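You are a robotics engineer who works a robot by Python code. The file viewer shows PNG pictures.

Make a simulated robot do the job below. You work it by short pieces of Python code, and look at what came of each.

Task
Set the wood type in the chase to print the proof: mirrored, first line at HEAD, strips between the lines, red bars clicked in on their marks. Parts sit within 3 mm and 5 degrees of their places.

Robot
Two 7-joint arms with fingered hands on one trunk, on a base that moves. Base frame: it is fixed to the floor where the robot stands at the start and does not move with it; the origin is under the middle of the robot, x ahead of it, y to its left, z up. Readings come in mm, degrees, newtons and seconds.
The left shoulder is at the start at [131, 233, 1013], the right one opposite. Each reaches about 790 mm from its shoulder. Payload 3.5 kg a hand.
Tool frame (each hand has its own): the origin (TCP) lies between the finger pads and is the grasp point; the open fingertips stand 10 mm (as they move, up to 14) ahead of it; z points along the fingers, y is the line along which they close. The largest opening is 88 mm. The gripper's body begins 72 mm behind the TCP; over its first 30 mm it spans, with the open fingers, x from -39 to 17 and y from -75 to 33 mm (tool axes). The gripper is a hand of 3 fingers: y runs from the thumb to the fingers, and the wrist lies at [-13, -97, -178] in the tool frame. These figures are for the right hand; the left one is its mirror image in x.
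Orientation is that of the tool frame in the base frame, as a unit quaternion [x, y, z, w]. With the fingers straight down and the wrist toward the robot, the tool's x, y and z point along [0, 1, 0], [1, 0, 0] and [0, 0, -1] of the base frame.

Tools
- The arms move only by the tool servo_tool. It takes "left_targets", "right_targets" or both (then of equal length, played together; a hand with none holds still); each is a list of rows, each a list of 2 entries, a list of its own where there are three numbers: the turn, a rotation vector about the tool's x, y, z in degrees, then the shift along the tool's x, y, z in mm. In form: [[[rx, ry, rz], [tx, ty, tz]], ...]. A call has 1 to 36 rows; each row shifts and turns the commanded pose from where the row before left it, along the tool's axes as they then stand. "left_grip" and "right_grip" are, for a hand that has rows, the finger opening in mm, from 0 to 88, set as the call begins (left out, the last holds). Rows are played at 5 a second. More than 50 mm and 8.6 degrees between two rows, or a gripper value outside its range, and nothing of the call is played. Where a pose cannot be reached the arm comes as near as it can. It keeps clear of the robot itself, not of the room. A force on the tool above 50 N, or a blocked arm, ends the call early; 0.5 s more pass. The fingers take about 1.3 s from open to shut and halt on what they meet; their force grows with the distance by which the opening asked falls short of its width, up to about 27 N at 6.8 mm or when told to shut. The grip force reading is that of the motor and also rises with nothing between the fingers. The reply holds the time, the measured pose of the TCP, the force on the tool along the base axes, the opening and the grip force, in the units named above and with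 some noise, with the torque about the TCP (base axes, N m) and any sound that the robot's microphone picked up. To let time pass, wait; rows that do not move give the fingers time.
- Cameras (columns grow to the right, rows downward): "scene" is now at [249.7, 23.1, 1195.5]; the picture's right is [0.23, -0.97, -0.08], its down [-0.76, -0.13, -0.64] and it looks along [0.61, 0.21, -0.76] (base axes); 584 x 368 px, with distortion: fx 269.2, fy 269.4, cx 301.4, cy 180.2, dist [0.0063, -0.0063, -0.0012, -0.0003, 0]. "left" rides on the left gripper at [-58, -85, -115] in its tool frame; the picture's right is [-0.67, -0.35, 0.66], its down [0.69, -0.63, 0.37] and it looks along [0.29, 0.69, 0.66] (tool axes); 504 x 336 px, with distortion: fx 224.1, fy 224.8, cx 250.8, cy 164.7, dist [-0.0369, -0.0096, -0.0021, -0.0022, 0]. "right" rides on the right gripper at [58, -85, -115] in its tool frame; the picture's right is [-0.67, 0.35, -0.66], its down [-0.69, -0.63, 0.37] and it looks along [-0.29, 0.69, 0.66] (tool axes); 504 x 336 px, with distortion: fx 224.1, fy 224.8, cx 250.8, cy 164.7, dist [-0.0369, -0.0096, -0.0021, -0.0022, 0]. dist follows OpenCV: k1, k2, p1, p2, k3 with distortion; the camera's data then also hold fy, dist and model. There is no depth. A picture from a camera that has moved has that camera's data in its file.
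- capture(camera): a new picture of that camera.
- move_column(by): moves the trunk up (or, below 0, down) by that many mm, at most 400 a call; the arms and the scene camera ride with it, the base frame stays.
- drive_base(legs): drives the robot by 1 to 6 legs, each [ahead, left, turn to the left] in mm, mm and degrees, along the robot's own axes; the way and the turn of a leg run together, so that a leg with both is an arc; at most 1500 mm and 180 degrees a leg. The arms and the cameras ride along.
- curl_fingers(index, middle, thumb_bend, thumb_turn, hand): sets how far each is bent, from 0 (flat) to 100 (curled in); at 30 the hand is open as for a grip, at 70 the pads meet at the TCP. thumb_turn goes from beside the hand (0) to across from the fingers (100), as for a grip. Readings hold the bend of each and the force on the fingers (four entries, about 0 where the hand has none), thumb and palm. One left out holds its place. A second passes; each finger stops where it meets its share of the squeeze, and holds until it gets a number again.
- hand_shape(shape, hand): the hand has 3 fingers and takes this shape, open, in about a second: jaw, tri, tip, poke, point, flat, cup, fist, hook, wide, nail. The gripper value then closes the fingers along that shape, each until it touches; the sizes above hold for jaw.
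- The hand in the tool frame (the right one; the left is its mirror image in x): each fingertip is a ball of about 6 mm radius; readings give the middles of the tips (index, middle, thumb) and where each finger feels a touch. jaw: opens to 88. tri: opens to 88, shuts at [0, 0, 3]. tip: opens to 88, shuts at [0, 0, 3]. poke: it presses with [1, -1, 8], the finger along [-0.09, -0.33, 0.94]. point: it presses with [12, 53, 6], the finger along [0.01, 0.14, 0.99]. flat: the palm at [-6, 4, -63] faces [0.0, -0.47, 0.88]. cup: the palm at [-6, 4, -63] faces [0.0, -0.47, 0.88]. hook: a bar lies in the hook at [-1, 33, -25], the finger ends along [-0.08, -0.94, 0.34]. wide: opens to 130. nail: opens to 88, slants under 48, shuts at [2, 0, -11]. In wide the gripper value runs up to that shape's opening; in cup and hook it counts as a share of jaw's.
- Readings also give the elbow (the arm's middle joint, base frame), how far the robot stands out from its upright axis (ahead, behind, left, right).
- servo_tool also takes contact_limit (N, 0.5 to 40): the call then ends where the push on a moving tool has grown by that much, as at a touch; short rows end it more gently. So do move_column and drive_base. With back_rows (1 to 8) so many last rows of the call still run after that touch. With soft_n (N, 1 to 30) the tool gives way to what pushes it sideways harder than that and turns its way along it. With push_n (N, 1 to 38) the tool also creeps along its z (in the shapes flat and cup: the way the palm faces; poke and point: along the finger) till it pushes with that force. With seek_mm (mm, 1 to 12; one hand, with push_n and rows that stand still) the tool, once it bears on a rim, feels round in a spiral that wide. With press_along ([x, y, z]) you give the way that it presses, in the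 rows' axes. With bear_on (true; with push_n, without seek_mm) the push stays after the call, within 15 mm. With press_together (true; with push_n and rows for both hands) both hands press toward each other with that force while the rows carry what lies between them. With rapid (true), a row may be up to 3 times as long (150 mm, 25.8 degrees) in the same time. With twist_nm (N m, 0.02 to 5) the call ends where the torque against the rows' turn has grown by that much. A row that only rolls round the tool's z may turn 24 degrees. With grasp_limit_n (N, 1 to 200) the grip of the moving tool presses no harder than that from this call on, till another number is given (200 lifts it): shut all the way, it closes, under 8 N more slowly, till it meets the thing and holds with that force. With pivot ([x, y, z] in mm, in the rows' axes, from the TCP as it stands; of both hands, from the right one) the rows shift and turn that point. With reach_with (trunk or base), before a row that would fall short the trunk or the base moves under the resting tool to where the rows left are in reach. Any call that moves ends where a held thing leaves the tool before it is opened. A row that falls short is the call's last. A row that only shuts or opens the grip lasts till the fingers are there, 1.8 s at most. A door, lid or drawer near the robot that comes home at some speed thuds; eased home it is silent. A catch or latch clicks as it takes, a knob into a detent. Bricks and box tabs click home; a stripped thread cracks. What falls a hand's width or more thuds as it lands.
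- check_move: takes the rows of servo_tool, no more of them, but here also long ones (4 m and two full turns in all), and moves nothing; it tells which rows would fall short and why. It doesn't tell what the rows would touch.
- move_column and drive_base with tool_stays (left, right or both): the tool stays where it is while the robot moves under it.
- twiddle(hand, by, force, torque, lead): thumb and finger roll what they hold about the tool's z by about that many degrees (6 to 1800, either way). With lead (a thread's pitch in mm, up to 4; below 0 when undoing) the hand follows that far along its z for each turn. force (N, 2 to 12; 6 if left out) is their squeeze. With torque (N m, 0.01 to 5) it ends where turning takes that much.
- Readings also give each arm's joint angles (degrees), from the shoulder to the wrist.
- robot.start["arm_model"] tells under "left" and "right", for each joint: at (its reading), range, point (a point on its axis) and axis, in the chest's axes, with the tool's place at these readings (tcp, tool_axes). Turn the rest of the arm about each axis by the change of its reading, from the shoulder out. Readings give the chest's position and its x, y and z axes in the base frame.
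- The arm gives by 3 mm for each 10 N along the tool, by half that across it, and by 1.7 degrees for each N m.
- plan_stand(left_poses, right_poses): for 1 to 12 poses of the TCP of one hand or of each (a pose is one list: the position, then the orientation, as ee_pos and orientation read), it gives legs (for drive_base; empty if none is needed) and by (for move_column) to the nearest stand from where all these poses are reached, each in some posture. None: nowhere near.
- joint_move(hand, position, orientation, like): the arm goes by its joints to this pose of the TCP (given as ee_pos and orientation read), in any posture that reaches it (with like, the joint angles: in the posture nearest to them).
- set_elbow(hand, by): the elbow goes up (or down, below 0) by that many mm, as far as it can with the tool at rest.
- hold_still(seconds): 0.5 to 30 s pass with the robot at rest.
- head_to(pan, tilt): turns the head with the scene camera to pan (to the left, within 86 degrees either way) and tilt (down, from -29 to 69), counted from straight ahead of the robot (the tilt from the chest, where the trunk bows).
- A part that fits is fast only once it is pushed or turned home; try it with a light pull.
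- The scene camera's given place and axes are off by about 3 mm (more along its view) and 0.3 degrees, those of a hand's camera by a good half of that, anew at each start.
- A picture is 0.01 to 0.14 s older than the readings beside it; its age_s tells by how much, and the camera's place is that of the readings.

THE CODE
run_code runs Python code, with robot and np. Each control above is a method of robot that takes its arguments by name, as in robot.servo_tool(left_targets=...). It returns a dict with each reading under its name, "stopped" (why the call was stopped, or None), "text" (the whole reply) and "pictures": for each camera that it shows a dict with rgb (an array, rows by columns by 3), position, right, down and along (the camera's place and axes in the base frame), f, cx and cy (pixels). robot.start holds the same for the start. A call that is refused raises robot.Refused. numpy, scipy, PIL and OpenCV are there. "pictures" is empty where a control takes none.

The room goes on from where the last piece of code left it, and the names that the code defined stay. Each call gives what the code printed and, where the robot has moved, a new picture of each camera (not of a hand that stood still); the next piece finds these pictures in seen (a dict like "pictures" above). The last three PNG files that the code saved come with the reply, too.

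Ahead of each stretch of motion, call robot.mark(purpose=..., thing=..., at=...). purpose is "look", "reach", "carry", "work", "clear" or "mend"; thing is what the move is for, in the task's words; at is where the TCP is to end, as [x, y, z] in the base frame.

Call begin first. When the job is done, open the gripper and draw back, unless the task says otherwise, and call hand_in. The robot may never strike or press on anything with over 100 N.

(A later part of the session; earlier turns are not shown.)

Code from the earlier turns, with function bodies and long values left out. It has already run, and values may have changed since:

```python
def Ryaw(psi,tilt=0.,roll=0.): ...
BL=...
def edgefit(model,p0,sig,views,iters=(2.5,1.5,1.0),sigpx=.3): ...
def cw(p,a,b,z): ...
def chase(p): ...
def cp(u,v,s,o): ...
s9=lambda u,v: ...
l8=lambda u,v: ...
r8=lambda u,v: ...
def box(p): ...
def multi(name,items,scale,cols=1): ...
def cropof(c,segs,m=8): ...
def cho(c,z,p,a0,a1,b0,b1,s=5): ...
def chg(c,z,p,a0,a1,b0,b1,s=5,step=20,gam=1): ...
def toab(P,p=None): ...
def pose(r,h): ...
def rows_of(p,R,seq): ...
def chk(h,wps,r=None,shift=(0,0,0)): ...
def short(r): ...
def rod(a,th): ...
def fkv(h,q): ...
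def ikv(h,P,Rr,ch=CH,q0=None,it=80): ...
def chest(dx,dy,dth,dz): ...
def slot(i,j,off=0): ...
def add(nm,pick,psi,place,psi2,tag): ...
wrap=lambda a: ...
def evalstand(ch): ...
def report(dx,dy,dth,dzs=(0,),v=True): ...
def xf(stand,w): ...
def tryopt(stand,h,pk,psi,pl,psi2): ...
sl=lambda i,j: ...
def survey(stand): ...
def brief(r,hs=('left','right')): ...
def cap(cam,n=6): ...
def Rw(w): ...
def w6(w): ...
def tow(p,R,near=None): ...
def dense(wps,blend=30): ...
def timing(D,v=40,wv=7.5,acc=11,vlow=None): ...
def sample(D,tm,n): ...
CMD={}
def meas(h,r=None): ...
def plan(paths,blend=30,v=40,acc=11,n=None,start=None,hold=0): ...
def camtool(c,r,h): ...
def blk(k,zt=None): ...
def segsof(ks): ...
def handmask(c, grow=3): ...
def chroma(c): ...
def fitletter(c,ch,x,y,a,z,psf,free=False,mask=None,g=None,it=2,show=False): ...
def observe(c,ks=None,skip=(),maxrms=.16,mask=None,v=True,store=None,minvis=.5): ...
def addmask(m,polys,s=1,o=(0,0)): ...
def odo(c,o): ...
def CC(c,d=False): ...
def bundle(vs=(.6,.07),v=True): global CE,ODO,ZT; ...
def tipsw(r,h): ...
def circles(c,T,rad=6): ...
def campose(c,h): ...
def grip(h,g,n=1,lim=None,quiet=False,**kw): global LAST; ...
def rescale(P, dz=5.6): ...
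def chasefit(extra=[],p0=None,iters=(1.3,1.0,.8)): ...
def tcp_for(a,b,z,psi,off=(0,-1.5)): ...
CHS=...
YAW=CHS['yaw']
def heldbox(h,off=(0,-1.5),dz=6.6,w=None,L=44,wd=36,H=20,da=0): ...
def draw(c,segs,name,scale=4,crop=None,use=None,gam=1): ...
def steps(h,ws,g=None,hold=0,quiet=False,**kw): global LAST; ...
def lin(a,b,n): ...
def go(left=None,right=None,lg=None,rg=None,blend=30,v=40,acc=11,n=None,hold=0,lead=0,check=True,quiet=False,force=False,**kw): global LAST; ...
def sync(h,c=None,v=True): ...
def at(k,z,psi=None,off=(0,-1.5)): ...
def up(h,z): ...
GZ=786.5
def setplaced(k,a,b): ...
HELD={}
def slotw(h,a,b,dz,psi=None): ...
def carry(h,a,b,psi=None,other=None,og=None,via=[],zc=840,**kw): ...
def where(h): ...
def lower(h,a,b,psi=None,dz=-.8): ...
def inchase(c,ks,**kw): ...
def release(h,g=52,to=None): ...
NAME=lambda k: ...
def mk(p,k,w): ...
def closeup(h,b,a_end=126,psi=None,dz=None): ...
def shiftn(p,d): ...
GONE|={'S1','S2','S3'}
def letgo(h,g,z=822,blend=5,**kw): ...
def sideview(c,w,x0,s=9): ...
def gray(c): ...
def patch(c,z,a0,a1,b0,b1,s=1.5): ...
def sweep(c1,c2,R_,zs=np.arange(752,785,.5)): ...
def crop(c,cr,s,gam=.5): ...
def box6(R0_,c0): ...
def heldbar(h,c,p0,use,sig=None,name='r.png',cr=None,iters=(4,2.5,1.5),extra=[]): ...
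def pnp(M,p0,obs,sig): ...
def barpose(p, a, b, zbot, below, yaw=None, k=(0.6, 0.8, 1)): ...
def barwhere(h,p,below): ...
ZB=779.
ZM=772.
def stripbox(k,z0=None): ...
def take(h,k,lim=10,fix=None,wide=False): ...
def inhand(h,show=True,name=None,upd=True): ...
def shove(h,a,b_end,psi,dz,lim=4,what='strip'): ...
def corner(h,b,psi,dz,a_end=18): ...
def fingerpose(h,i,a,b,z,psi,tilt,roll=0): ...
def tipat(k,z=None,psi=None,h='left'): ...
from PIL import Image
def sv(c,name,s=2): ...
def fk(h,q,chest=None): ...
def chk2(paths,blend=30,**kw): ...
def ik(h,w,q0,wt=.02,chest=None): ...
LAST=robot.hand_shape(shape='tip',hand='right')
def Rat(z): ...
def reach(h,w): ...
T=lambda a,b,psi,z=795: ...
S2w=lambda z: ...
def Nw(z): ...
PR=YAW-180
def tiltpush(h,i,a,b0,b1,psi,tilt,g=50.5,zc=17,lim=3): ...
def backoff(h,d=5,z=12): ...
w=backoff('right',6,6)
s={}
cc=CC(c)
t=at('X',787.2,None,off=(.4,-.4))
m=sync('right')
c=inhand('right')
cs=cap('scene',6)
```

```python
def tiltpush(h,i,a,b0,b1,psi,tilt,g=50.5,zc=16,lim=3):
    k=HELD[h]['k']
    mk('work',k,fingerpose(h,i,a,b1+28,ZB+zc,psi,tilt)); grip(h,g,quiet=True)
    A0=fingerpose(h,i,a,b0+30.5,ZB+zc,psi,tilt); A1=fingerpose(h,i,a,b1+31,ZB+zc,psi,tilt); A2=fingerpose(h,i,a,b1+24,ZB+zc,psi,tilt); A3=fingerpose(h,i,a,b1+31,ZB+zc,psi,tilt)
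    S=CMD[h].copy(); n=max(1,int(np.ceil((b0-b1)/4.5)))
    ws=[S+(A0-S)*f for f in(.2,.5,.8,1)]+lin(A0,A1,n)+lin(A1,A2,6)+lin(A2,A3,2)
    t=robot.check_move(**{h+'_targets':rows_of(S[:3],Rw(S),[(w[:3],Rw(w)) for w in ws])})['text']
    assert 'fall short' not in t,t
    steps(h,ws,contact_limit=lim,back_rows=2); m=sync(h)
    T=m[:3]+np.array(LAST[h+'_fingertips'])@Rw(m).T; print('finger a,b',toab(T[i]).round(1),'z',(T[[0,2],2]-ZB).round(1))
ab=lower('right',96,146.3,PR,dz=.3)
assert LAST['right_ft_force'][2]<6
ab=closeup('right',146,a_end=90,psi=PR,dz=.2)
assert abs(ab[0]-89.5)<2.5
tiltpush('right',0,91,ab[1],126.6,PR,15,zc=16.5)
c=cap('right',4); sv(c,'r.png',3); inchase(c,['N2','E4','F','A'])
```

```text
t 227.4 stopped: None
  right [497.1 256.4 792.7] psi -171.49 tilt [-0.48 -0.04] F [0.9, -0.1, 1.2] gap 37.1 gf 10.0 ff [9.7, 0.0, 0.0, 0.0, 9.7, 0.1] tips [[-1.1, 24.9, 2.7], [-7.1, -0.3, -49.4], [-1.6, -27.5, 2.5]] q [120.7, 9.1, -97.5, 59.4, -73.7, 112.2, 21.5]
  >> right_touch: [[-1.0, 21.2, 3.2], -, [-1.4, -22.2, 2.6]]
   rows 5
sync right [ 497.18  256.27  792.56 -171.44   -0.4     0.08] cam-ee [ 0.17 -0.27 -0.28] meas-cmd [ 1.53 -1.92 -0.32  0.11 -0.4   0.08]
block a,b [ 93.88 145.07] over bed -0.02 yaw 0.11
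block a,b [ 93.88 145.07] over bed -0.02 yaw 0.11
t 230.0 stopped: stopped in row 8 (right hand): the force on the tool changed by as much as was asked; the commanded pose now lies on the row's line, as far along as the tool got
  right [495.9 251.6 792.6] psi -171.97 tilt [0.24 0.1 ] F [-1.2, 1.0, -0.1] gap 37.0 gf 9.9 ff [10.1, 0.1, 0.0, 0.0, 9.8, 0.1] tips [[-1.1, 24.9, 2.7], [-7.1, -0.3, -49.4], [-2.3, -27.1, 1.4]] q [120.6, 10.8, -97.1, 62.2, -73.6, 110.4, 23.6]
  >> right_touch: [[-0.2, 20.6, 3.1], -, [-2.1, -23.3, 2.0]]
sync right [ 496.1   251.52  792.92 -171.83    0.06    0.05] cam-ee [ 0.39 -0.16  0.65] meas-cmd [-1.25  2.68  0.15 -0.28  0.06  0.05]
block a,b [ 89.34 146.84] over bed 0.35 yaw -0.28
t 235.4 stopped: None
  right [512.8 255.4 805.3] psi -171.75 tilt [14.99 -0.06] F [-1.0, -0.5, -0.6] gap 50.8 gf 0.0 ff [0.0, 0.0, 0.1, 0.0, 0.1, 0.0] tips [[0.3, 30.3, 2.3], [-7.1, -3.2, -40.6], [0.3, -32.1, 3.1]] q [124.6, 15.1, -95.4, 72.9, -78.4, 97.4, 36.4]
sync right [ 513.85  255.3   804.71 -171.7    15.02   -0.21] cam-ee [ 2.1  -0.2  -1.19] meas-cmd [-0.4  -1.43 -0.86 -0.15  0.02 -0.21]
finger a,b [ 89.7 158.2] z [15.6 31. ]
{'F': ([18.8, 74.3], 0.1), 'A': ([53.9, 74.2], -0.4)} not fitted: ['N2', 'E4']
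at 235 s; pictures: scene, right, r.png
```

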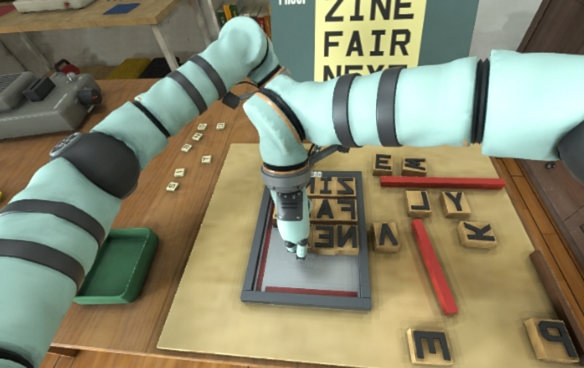

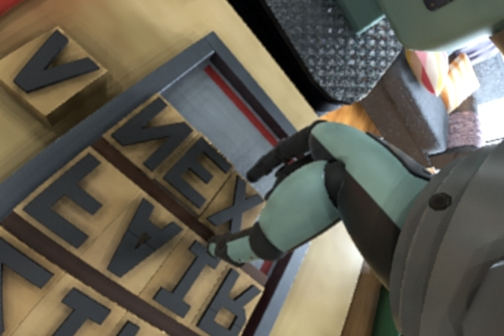

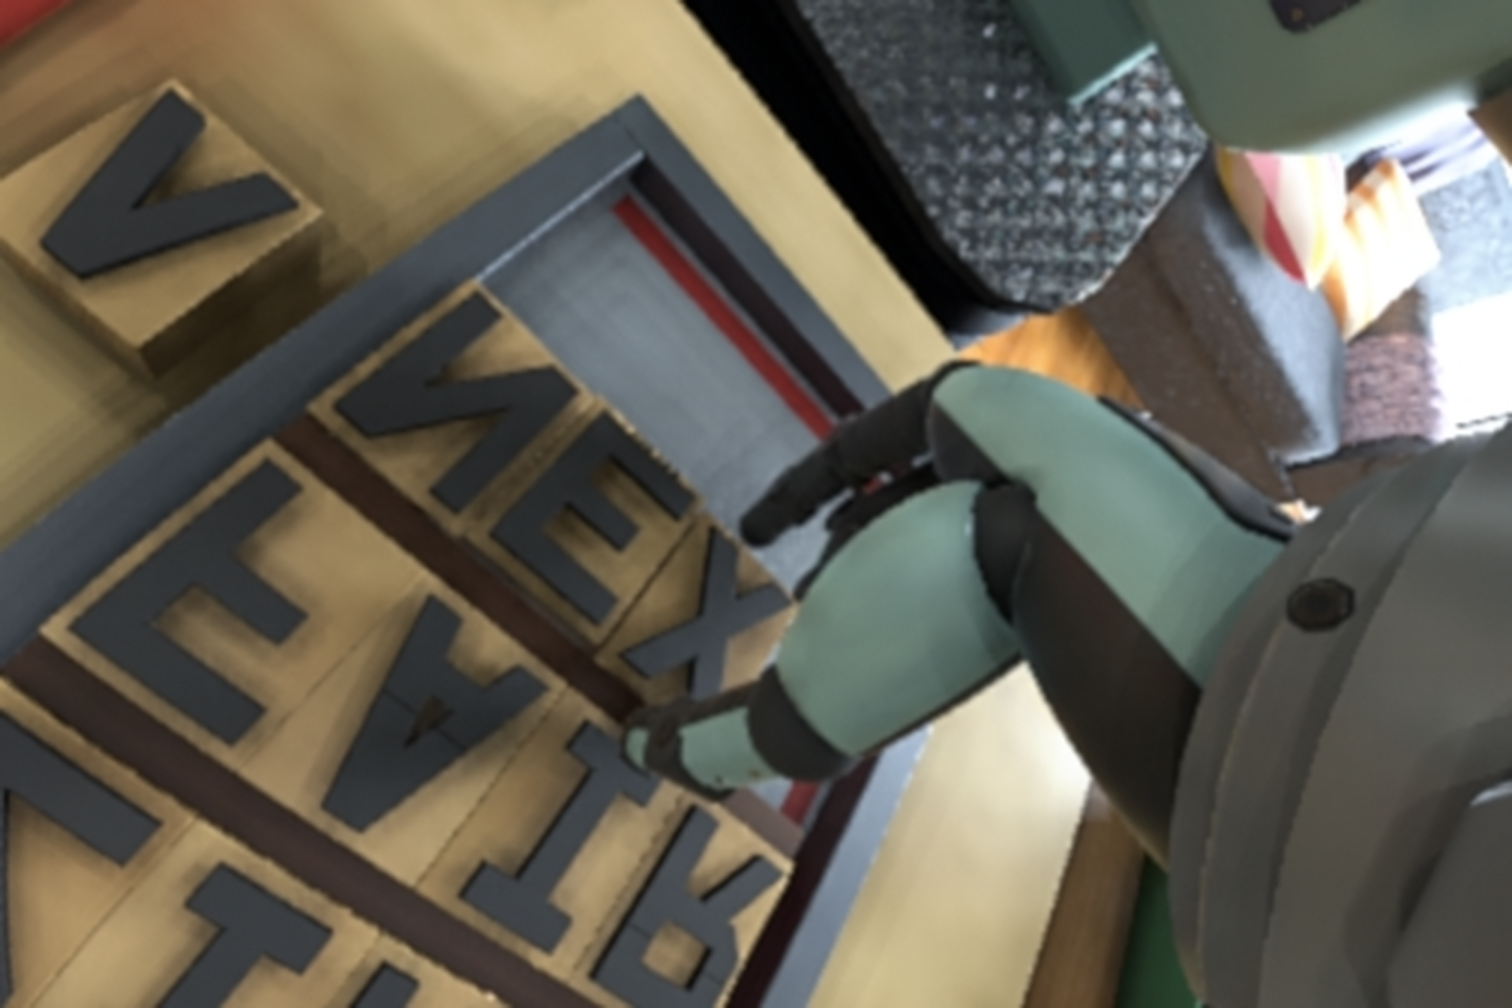

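```python
setplaced('X',90,126.6); setplaced('E4',54,128.3)
cl=cap('left',5); s={}; observe(cl,['T','E2'],store=s); sync('left',cl)
def rolled(w,r): return (*w[:4],0,r)
for r in(0,10,15,20):
    A=rolled(tipat('T',790),r); B=rolled(tcp_for(130,144,797,YAW),r)
    P0=fingerpose('left',2,127,144+30.5,ZB+16,YAW,-12,r); P1=fingerpose('left',2,127,151,ZB+16,YAW,-12,r)
    print(r,[reach('left',w) for w in(A,rolled((B[0],B[1],835,YAW),r),B,P0,P1)],sep='\n')
draw(CC(cl),{**segsof(['T']),**circles(CC(cl),tipsw(LAST,'left')[[0,2]])},'l.png',4,(180,80,410,320),gam=.7)
```

```text
T:[-0.4, -1.2, 0.1] 0.17 BAD | E2:[-0.1, -0.5, 0.7] 0.24 BAD | 
sync left [ 705.09  294.53  820.15 -101.3    -0.22    0.07] cam-ee [ 0.19 -1.93  0.3 ] meas-cmd [ 0.9   0.71 -0.05  0.13 -0.03  0.05]
0
['q[80, 34, -23, 56, 125, -120, -32] err 0.0 margin 39(j5) elbow [466, 466, 907]', 'q[73, 53, -43, 144, 123, -164, 167] err 3.4 margin 0(j4) elbow [425, 557, 916]', 'q[62, 49, -42, 144, 110, -164, 160] err 1.9 margin 0(j4) elbow [401, 555, 864]', 'q[75, 51, -60, 144, 105, -164, 172] err 17.0 margin 0(j4) elbow [433, 543, 911]', 'q[60, 46, -45, 144, 92, -164, 154] err 7.5 margin 0(j4) elbow [395, 545, 846]']
10
['q[72, 33, -16, 69, 115, -115, -35] err 0.0 margin 49(j5) elbow [448, 480, 874]', 'q[109, 61, -82, 143, 108, -128, 156] err 0.0 margin 1(j4) elbow [448, 539, 1065]', 'q[103, 58, -85, 142, 100, -128, 157] err 0.0 margin 2(j4) elbow [454, 537, 1035]', 'q[144, 39, -128, 144, 85, -96, 172] err 5.8 margin 0(j4) elbow [441, 404, 1192]', 'q[105, 56, -92, 144, 94, -137, 168] err 0.0 margin 0(j4) elbow [462, 522, 1038]']
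15
['q[69, 35, -16, 74, 113, -110, -38] err 0.0 margin 51(j5) elbow [438, 492, 866]', 'q[113, 58, -87, 141, 112, -131, 158] err 0.0 margin 3(j4) elbow [456, 519, 1080]', 'q[107, 55, -89, 140, 105, -131, 160] err 0.0 margin 4(j4) elbow [464, 516, 1048]', 'q[141, 39, -124, 144, 90, -103, 172] err 2.9 margin 0(j7) elbow [449, 404, 1180]', 'q[111, 52, -97, 142, 99, -139, 171] err 0.0 margin 1(j7) elbow [471, 498, 1058]']
20
['q[67, 37, -17, 79, 110, -103, -42] err 0.0 margin 54(j5) elbow [429, 504, 858]', 'q[117, 54, -91, 138, 116, -132, 159] err 0.0 margin 6(j4) elbow [463, 499, 1093]', 'q[112, 51, -94, 138, 109, -133, 161] err 0.0 margin 6(j4) elbow [471, 494, 1062]', 'q[146, 31, -128, 141, 94, -99, 172] err 0.2 margin 0(j7) elbow [440, 360, 1195]', 'q[119, 47, -105, 139, 102, -134, 171] err 0.0 margin 1(j7) elbow [476, 466, 1088]']
at 235 s; pictures: l.png
```

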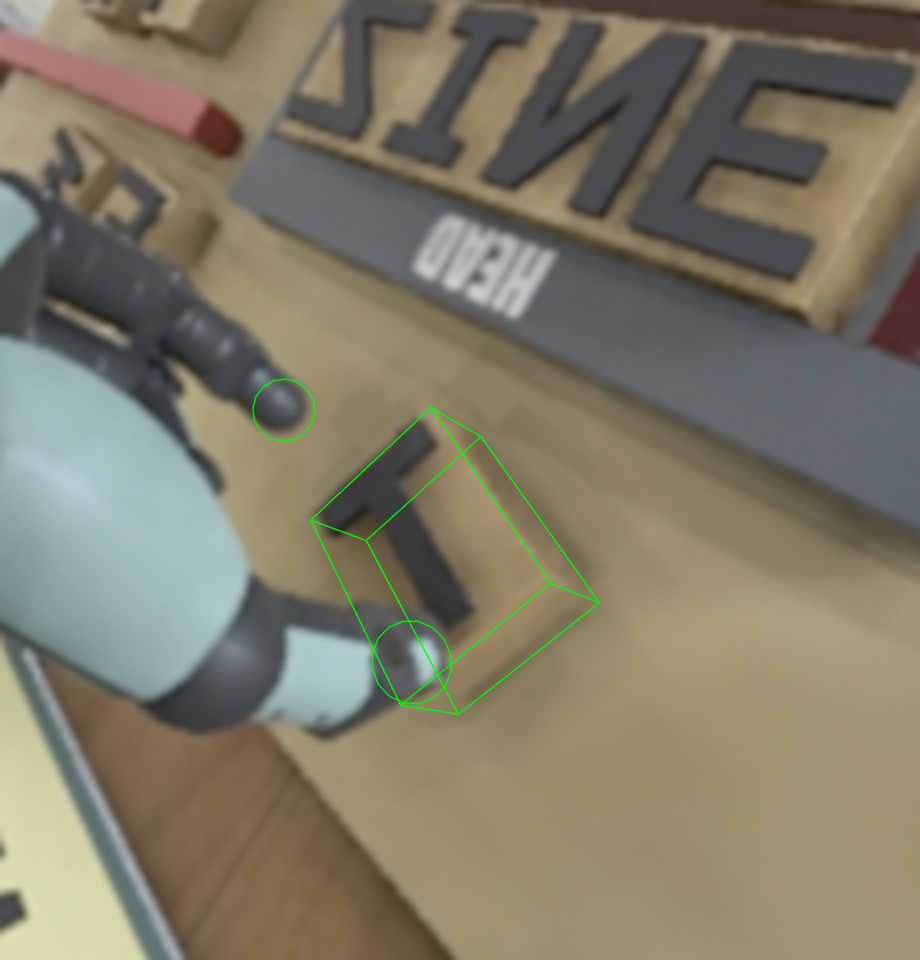

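```python
RO=16
BL['T'][0]-=.3; BL['T'][1]-=.3
def Tat(z): 
    x,y,a=BL['T']; R=Ryaw(a,0,RO); P=np.array([x,y,z])-R@np.array([-.4,-1,3.2]); return (*P,a,0,RO)   # z: ball centres
mk('reach','T',Tat(ZM+16))
w=CMD['right']
P=dict(right=[(w[0],w[1],842,w[3],8,0),(600,120,848,-130),tipat('W',848,None,'right'),tipat('W',822,None,'right')],left=[Tat(812)])
print(chk2(P,blend=24))
go(**P,lg=55,blend=24); sync('left'); sync('right')
cl=cap('left',5); s={}; observe(cl,['T'],store=s,maxrms=.22)
draw(CC(cl),{**segsof(['T']),**circles(CC(cl),tipsw(LAST,'left')[[0,2]])},'l.png',4,(180,80,410,320),gam=.7)
cs=cap('scene',6); inchase(cs,['Z','I1','N1','E1','F','A','I2','R','N2','E4','X'])
```

```text
(15, ['every row is in reach'])
t 238.7 stopped: None
  left [703.8 293.2 815.4] psi -101.12 tilt [ 0.03 15.7 ] F [-0.5, -0.3, 0.3] gap 53.6 gf 0.1 ff [0.0, 0.1, 0.0, 0.0, 0.0, 0.0] tips [[0.5, 32.7, 3.0], [7.5, -2.4, -40.9], [0.0, -34.0, 3.1]] q [79.4, 52.1, -42.4, 78.7, 125.8, -87.3, -44.7]
  right [715.   74.5 824.1] psi -91.72 tilt [-0.12 -0.11] F [-0.6, -0.4, 0.3] gap 50.8 gf 0.1 ff [0.0, 0.0, 0.2, 0.0, 0.1, 0.1] tips [[0.3, 30.3, 2.3], [-7.1, -3.2, -40.6], [0.3, -32.1, 3.1]] q [127.9, 13.3, -127.6, 43.1, -102.1, 117.5, -85.2]
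   rows 15
sync left [ 703.71  292.87  816.   -101.08   -0.02   15.78] cam-ee [-0.19 -0.67  1.2 ] meas-cmd [ 0.08 -1.01  0.81 -0.11 -0.02 -0.22]
sync right [714.4   74.91 824.53 -91.77  -0.11  -0.09] cam-ee [-1.19  0.82  0.85] meas-cmd [ 1.32  1.07  2.53 -0.1  -0.11 -0.09]
T:[0.3, -1.9, 0.3] 0.13 | 
{'Z': ([18.7, 22.4], -0.5), 'I1': ([54.5, 22.5], 0.1), 'N1': ([90.5, 23.0], -0.3), 'E1': ([126.7, 22.7], 0.4), 'F': ([18.1, 74.5], 0.4), 'A': ([54.0, 75.1], 0.2), 'I2': ([90.0, 74.6], 0.2), 'R': ([126.0, 74.8], -1.1), 'N2': ([18.0, 126.5], -0.3), 'E4': ([54.1, 128.2], 0.9), 'X': ([91.1, 126.7], -0.7)} not fitted: []
at 239 s; pictures: scene, right, left, l.png
```

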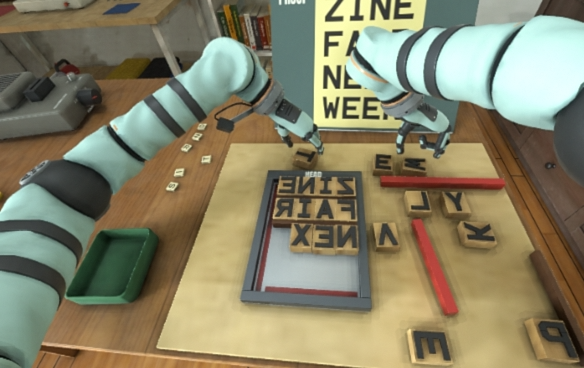

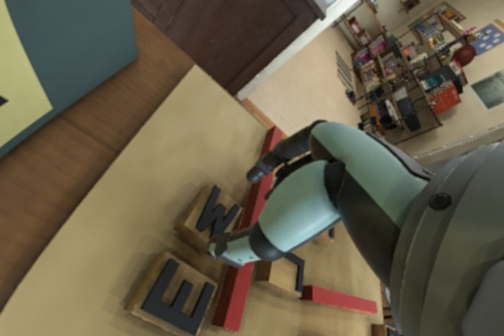

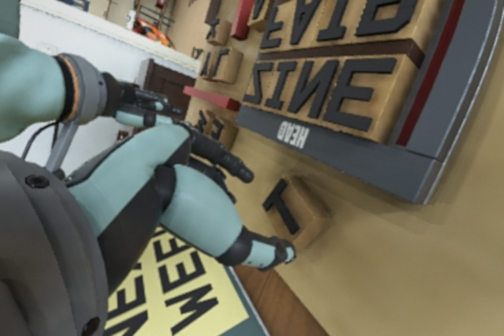

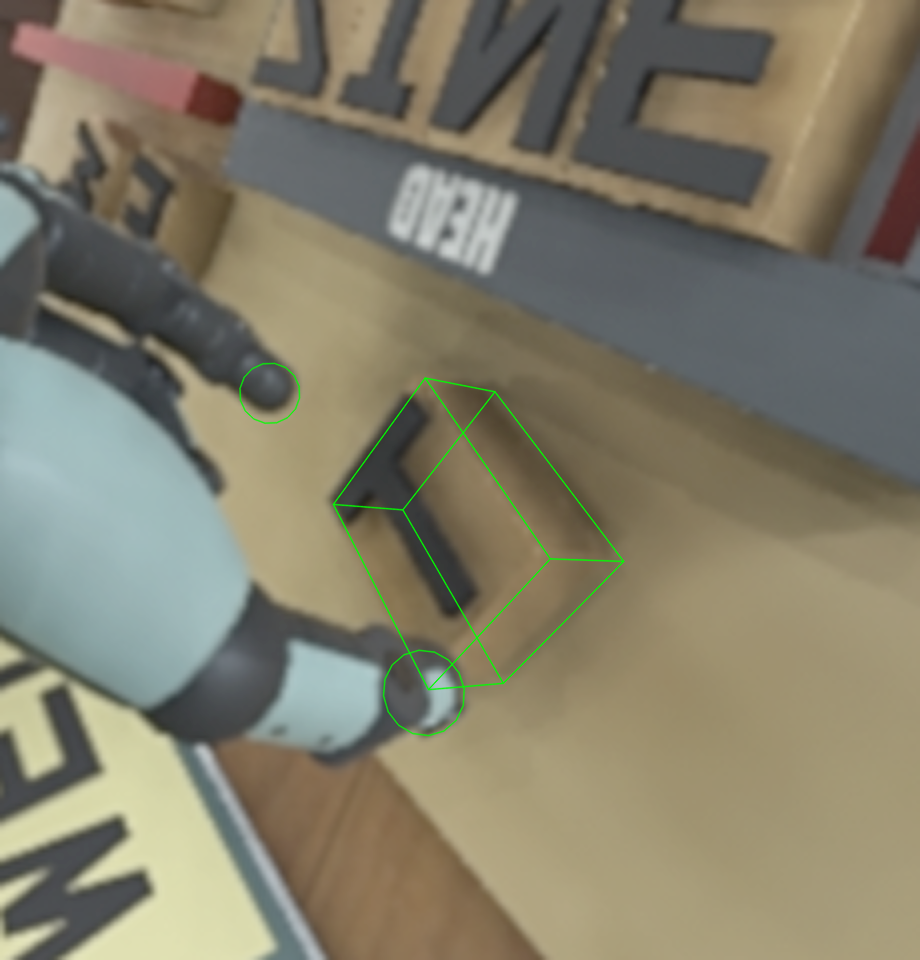

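```python
BL['T'][1]-=1.4; BL['T'][0]+=.2
go(left=[Tat(ZM+16)],v=12,acc=5,check=False); m=sync('left'); print((np.array(Tat(ZM+16)[:3])-m[:3]).round(2))
assert m[2]<ZM+16+3.1+2
r=grip('left',0,lim=10); w=CMD['left']; R0=Ryaw(w[3]); Tt=np.array(r['left_fingertips']); d=np.array([BL['T'][0]-w[0],BL['T'][1]-w[1],0])
HELD['left']=dict(k='T',off=(float(d@R0[:,0]),float(Tt[0,1]+Tt[2,1])/2),hz=float(w[2]-ZM),wide=False); GONE.add('T'); print(HELD['left'])
assert 34<r['left_finger_gap']<45
t=rolled(slotw('left',131.5,142.5,26),RO); mk('carry','T',slotw('left',126,142,0))
P=dict(left=[rolled(up('left',842),RO),(t[0]+25,t[1]-4,842,YAW,0,RO),t])
print(chk2(P,blend=26))
go(**P,blend=26); sync('left')
cl=cap('left',5); sv(cl,'l.png',3)
```

```text
t 240.0 stopped: None
  left [702.8 293.1 790.9] psi -100.76 tilt [ 0.15 16.26] F [-0.4, -0.6, 0.0] gap 53.6 gf 0.0 ff [0.0, 0.0, 0.0, 0.0, 0.0, 0.0] tips [[0.5, 32.7, 3.0], [7.5, -2.4, -40.9], [0.0, -34.0, 3.1]] q [76.7, 51.0, -42.3, 78.8, 122.7, -84.7, -46.6]
   rows 4
sync left [ 702.94  292.5   790.33 -100.84    0.2    16.17] cam-ee [ 0.29 -1.19 -1.14] meas-cmd [-0.89  0.02 -0.86  0.13  0.2   0.17]
[ 0.89 -0.02  0.86]
t 241.1 stopped: None
  left [702.9 293.1 790.9] psi -100.76 tilt [ 0.15 16.26] F [0.2, -0.4, 0.0] gap 40.0 gf 9.7 ff [6.8, 0.0, 0.1, 0.0, 6.8, 0.1] tips [[0.2, 25.5, 2.9], [6.2, -3.3, -42.1], [0.4, -28.2, 1.7]] q [76.7, 51.0, -42.3, 78.8, 122.7, -84.7, -46.6]
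  >> left_mean force: [-0.01, 0.03, 0.01]
  >> left_touch: [[-0.2, 22.0, 2.5], -, [-0.4, -21.6, 2.2]]
  >> right_mean force: [0.0, -0.04, 0.11]
{'k': 'T', 'off': (1.3750241547777182, -1.3499999999999996), 'hz': 18.32763643144756, 'wide': False}
(19, ['every row is in reach'])
t 245.4 stopped: None
  left [497.3 294.8 822.3] psi 8.32 tilt [ 0.33 15.68] F [-0.7, -0.3, 0.6] gap 37.8 gf 9.7 ff [9.9, 0.1, 0.1, 0.0, 9.7, 0.0] tips [[0.2, 25.5, 2.9], [7.3, -1.9, -48.6], [0.1, -25.1, 4.0]] q [111.2, 57.0, -86.6, 141.1, 111.9, -132.5, 159.1]
  >> left_touch: [[0.3, 21.0, 3.4], -, [-0.2, -23.4, 2.9]]
   rows 19
sync left [497.13 294.96 822.49   8.27   0.31  15.62] cam-ee [-0.33  0.32  0.37] meas-cmd [ 0.68  1.62 -0.84 -0.18  0.31 -0.38]
at 245 s; pictures: scene, left, l.png
```

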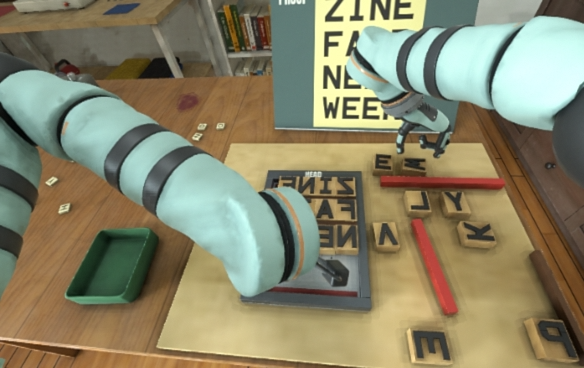

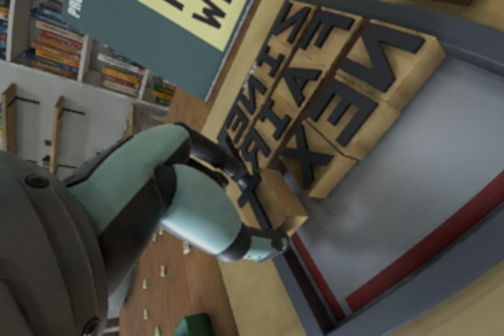

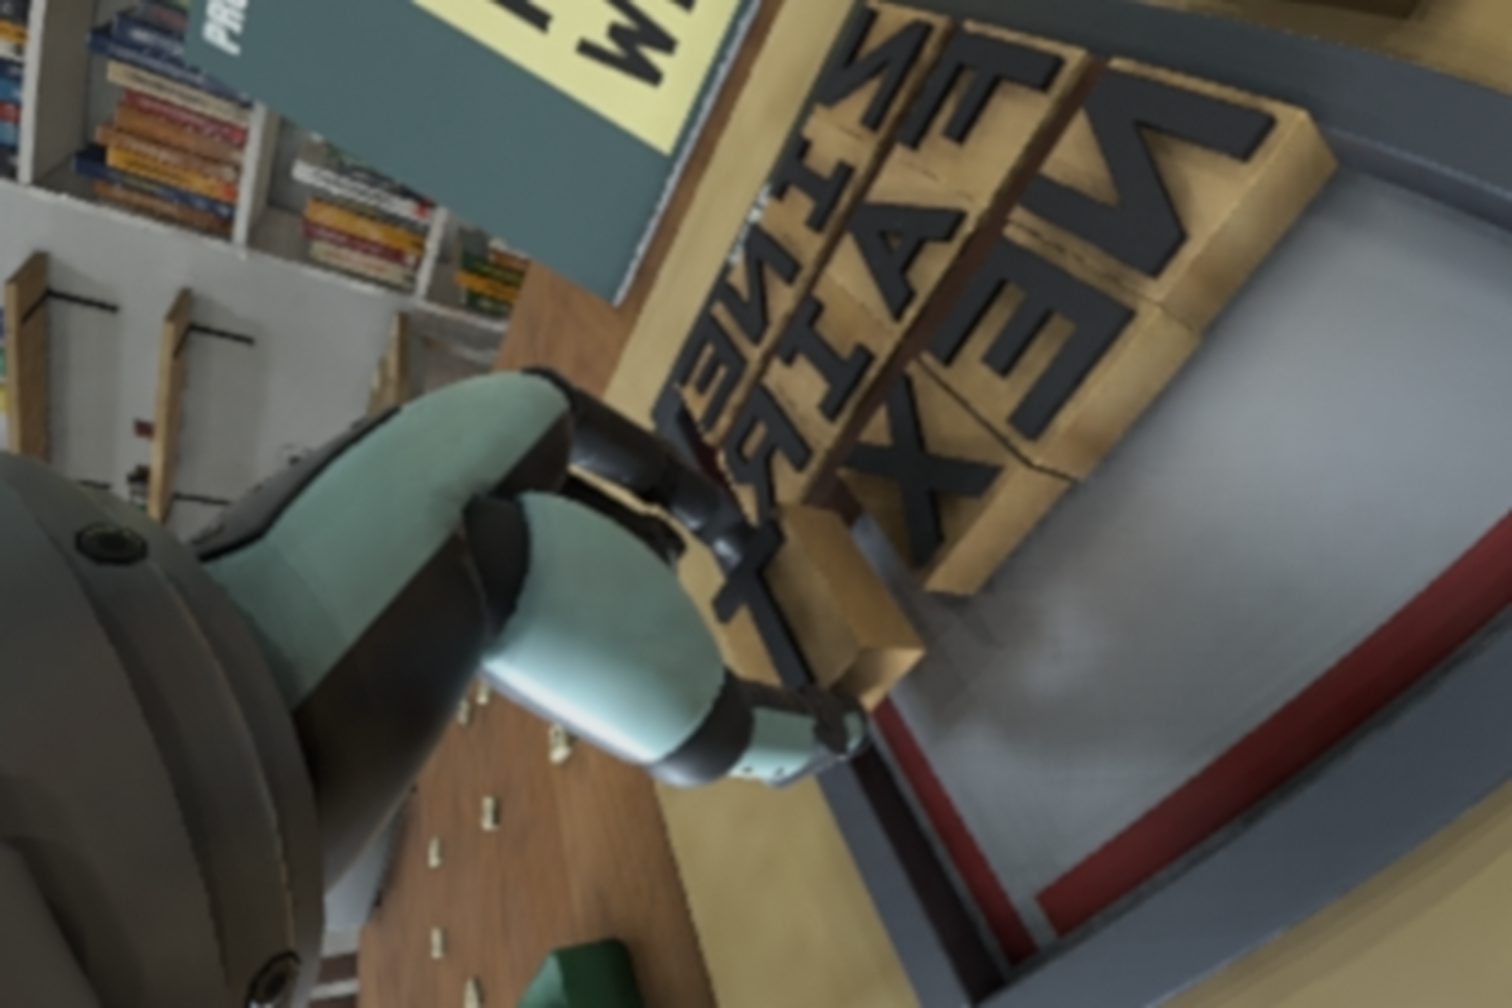

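```python
c=inhand('left'); where('left')
w=CMD['left']; 
B=rolled(slotw('left',126,142,0),RO); P0=fingerpose('left',2,127,142+30.5,ZB+19.5,YAW,-9,RO); P1=fingerpose('left',2,127,151,ZB+19.5,YAW,-9,RO)
ws=[w6(rolled(slotw('left',131,142,0),RO)),w6(B),P0,P1]
print(robot.check_move(left_targets=rows_of(w[:3],Rw(w),[(x[:3],Rw(x)) for x in ws]))['text'])
```

```text
in hand: off [-0.35 -0.74] was [ 1.38 -1.35] yaw -0.12 ['0:mB n8 +0.31/0.33', '0:mT n6 -0.36/0.20', '0:sB n2 -0.90/0.08', '0:sT n3 +0.27/0.28']
block a,b [132.13 141.28] over bed 25.16 yaw -0.18
every row is in reach
left fingertips at the last pose, as now bent (base frame): [[536.0, 294.0, 808.0], [503.0, 282.0, 855.0], [487.0, 288.0, 800.0]]
at 245 s; pictures: scene, l.png
```

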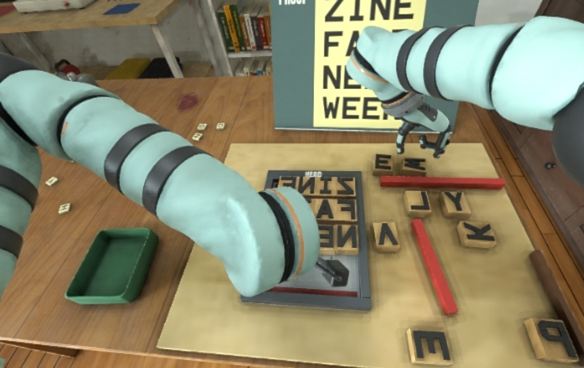

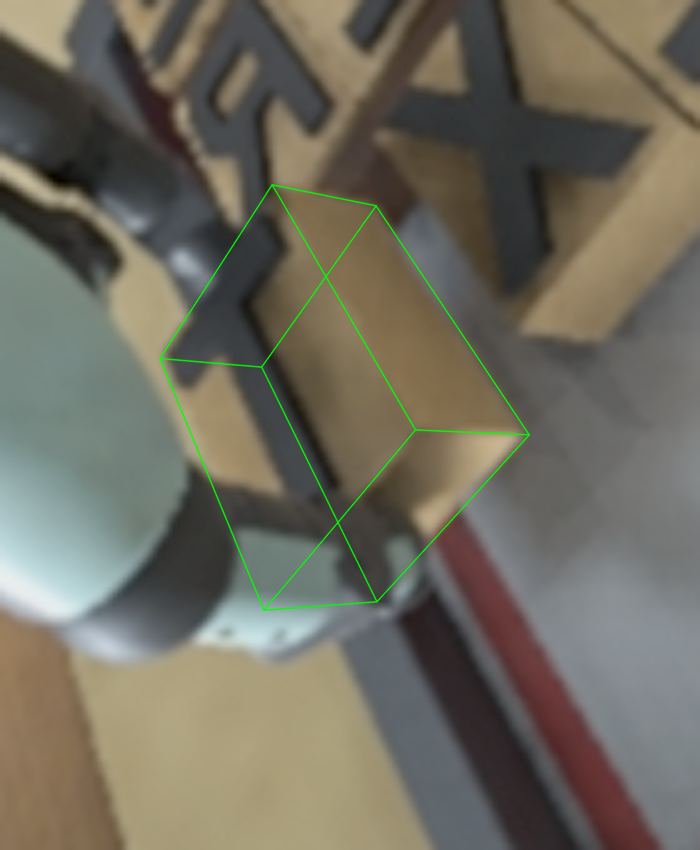

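```python
ROLL={'left':RO,'right':0}
def slotw(h,a,b,dz,psi=None): return rolled(tcp_for(a,b,ZB+HELD[h]['hz']+dz,YAW if psi is None else psi,HELD[h]['off']),ROLL[h])
def fingerpose(h,i,a,b,z,psi,tilt,roll=None):
    roll=ROLL[h] if roll is None else roll
    R=Ryaw(psi,tilt,roll); P=cw(CHS,a,b,z)-R@np.array(LAST[h+'_fingertips'][i]); return np.r_[P,psi,tilt,roll]
ab=lower('left',131.5,143,dz=.3)
assert LAST['left_ft_force'][2]<6
ab=closeup('left',143,a_end=126,dz=.2)
assert abs(ab[0]-125.5)<2.5
tiltpush('left',2,127,ab[1],126.6,YAW,-10,zc=18.5)
cl=cap('left',4); sv(cl,'l.png',3); inchase(cl,['N2','E4','X'])
```

```text
t 246.6 stopped: None
  left [494.7 294.5 798.4] psi 8.26 tilt [-0.1  16.05] F [-0.7, -0.5, 0.0] gap 37.8 gf 10.1 ff [9.9, 0.0, 0.0, 0.1, 9.8, 0.0] tips [[0.2, 25.5, 2.9], [7.3, -1.9, -48.6], [0.1, -25.1, 4.0]] q [108.6, 54.8, -89.1, 140.8, 108.3, -133.7, 161.7]
  >> left_touch: [[-0.2, 21.1, 3.5], -, [0.0, -22.8, 2.8]]
   rows 4
sync left [495.09 294.31 798.28   8.24  -0.06  16.11] cam-ee [ 0.78 -0.39 -0.25] meas-cmd [-0.44  0.24  0.65 -0.21 -0.06  0.11]
block a,b [131.78 143.4 ] over bed 0.95 yaw -0.21
block a,b [131.78 143.4 ] over bed 0.95 yaw -0.21
t 248.6 stopped: stopped in row 8 (left hand): the force on the tool changed by as much as was asked; the commanded pose now lies on the row's line, as far along as the tool got
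  left [496.1 288.8 798.9] psi 8.86 tilt [ 0.05 16.15] F [-1.5, 2.5, 0.1] gap 38.0 gf 9.8 ff [8.9, 0.0, 0.1, 0.0, 9.9, 0.1] tips [[0.2, 25.5, 2.9], [7.3, -1.9, -48.6], [-0.4, -25.3, 2.7]] q [109.4, 53.5, -89.5, 139.7, 109.1, -133.6, 162.5]
  >> left_touch: [[-0.3, 22.0, 3.2], -, [-0.1, -21.6, 1.9]]
sync left [496.48 288.95 798.14   8.75  -0.04  16.14] cam-ee [ 0.76  0.29 -1.53] meas-cmd [-0.37  3.78  0.61  0.3  -0.04  0.14]
block a,b [126.27 142.82] over bed 0.81 yaw 0.3
t 253.8 stopped: None
  left [511.6 289.  805.6] psi 7.31 tilt [-9.9  15.92] F [-1.4, 0.4, 0.1] gap 50.1 gf 0.1 ff [0.0, 0.1, 0.1, 0.0, 0.4, 0.0] tips [[-0.1, 31.7, 2.1], [6.6, -3.9, -39.3], [-0.2, -30.5, 2.6]] q [121.8, 50.0, -104.9, 141.6, 98.9, -127.0, 168.4]
  >> left_touch: [-, -, [0.2, -24.6, 3.4]]
sync left [512.07 288.98 805.12   8.6  -10.17  15.81] cam-ee [ 0.94 -0.04 -0.97] meas-cmd [ 0.26 -1.17 -0.22  0.15 -0.17 -0.19]
finger a,b [124.7 155.9] z [29.6 18.3]
{'N2': ([18.1, 128.6], -0.5), 'E4': ([54.1, 128.4], 0.5)} not fitted: ['X']
at 254 s; pictures: scene, left, l.png
```

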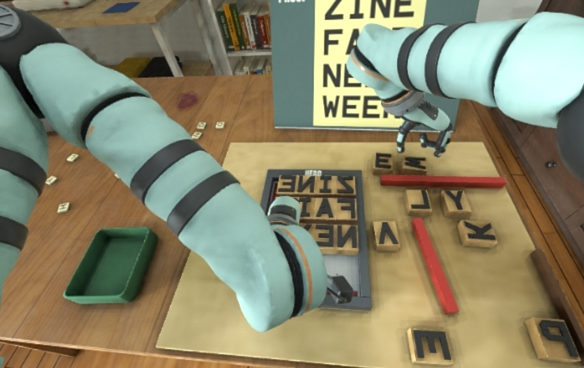

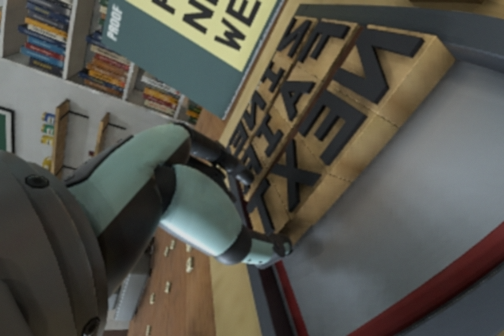

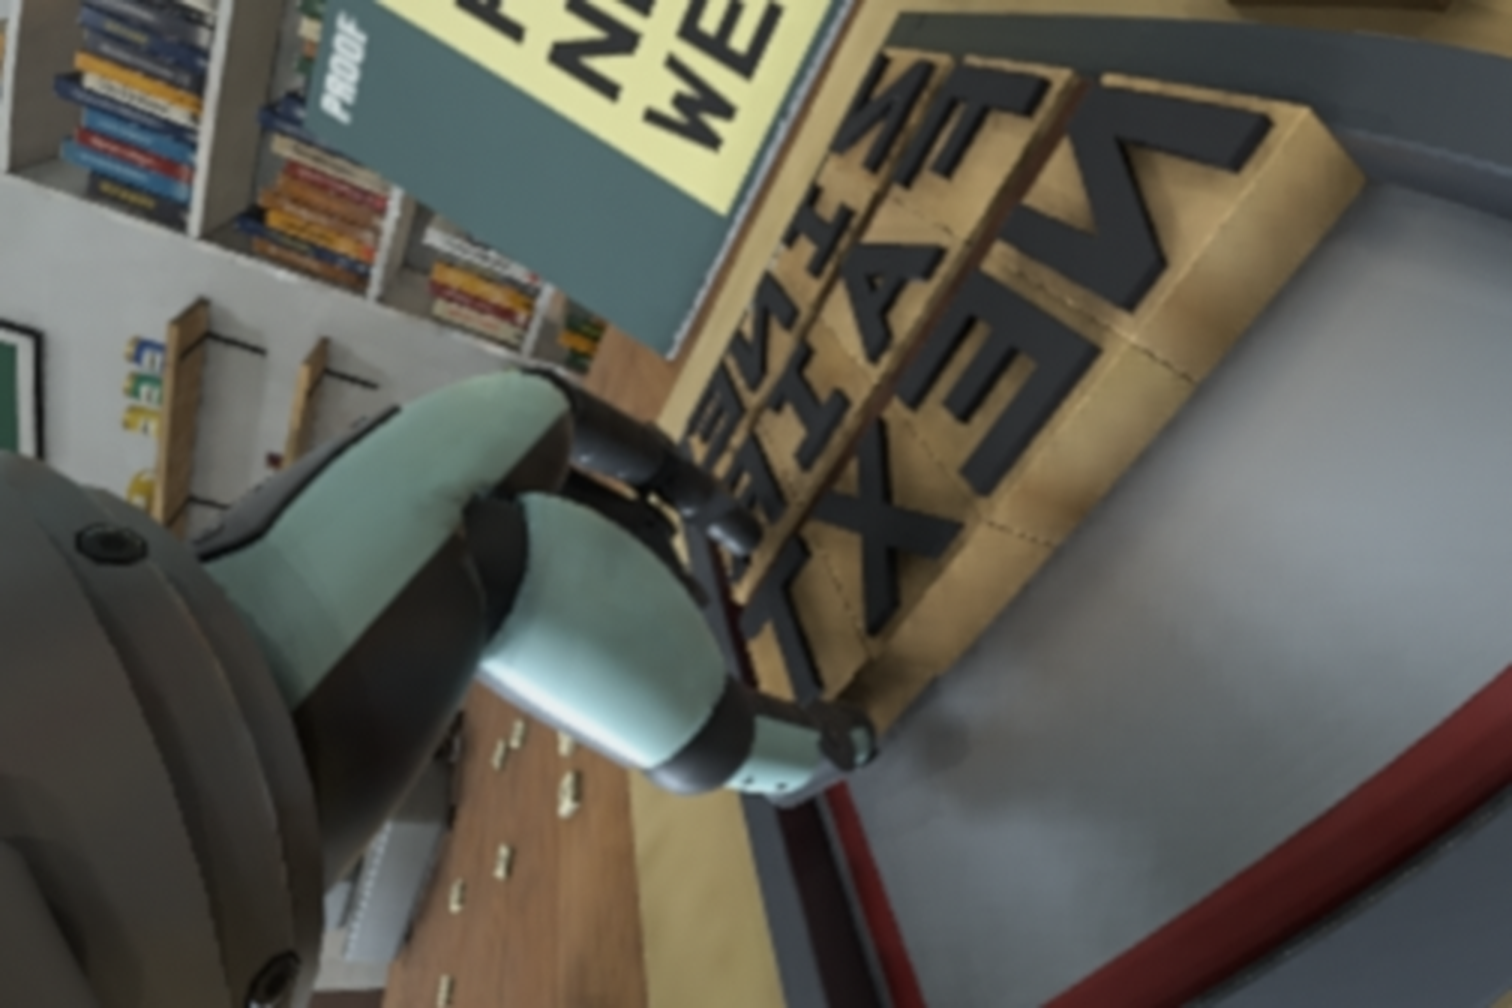

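```python
setplaced('T',126,126.8); ROLL['left']=0
w0=backoff('left',3,0); w1=backoff('left',4,14); park=(575,470,852,-81.5)
mk('clear','T',park)
P=dict(left=[w0,w1,(w1[0]+8,w1[1]+4,845,YAW-10,-3,10),park]); print(chk2(P,blend=8))
go(**P,blend=8); sync('left'); sync('right')
cs=cap('scene',8); inchase(cs,['Z','I1','N1','E1','F','A','I2','R','N2','E4','X','T'])
Image.fromarray(chg(CC(cs),ZB+20,CHS,-20,180,-20,240,4)).save('s.png')
c=cap('right',5); s={}; observe(c,['W','E2','L'],store=s,maxrms=.25); cc=CC(c)
draw(cc,{**segsof(['W','E2']),**circles(cc,tipsw(LAST,'right')[[0,2]])},'r.png',4,(100,100,330,336),gam=.7)
```

```text
(16, ['every row is in reach'])
t 257.4 stopped: None
  left [575.1 471.9 852. ] psi -81.62 tilt [-0.21 -0.25] F [0.2, 0.4, -0.1] gap 52.0 gf 0.1 ff [0.1, 0.1, 0.1, 0.0, 0.0, 0.1] tips [[0.1, 31.0, 3.0], [6.6, -3.9, -39.3], [0.0, -32.2, 2.4]] q [122.8, 96.1, -114.0, 100.3, 162.3, -68.2, -56.1]
   rows 16
sync left [574.74 471.38 852.05 -81.63  -0.02  -0.04] cam-ee [-0.71 -1.03  0.09] meas-cmd [-0.26  1.38  0.05 -0.13 -0.02 -0.04]
sync right [714.26  74.71 823.39 -91.87  -0.11  -0.12] cam-ee [ 0.31 -0.58 -0.22] meas-cmd [-0.15 -0.2  -1.14 -0.1   0.   -0.03]
{'Z': ([18.4, 22.8], -0.3), 'I1': ([54.3, 22.6], -0.1), 'N1': ([90.3, 23.0], -0.6), 'E1': ([126.6, 22.9], 0.2), 'F': ([17.8, 74.9], 0.4), 'A': ([53.9, 75.3], -0.2), 'I2': ([89.9, 74.8], -0.0), 'R': ([125.9, 74.7], -1.3), 'N2': ([17.5, 128.4], -0.8), 'E4': ([54.1, 128.3], 0.2), 'X': ([89.4, 128.0], -0.1), 'T': ([125.4, 127.1], -0.4)} not fitted: []
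W:[0.7, 0.2, -0.5] 0.19 | E2:[0.4, -0.3, 0.5] 0.15 | L:[1.0, 1.6, 6.1] 0.18 BAD |
at 257 s; pictures: scene, left, s.png, r.png
```

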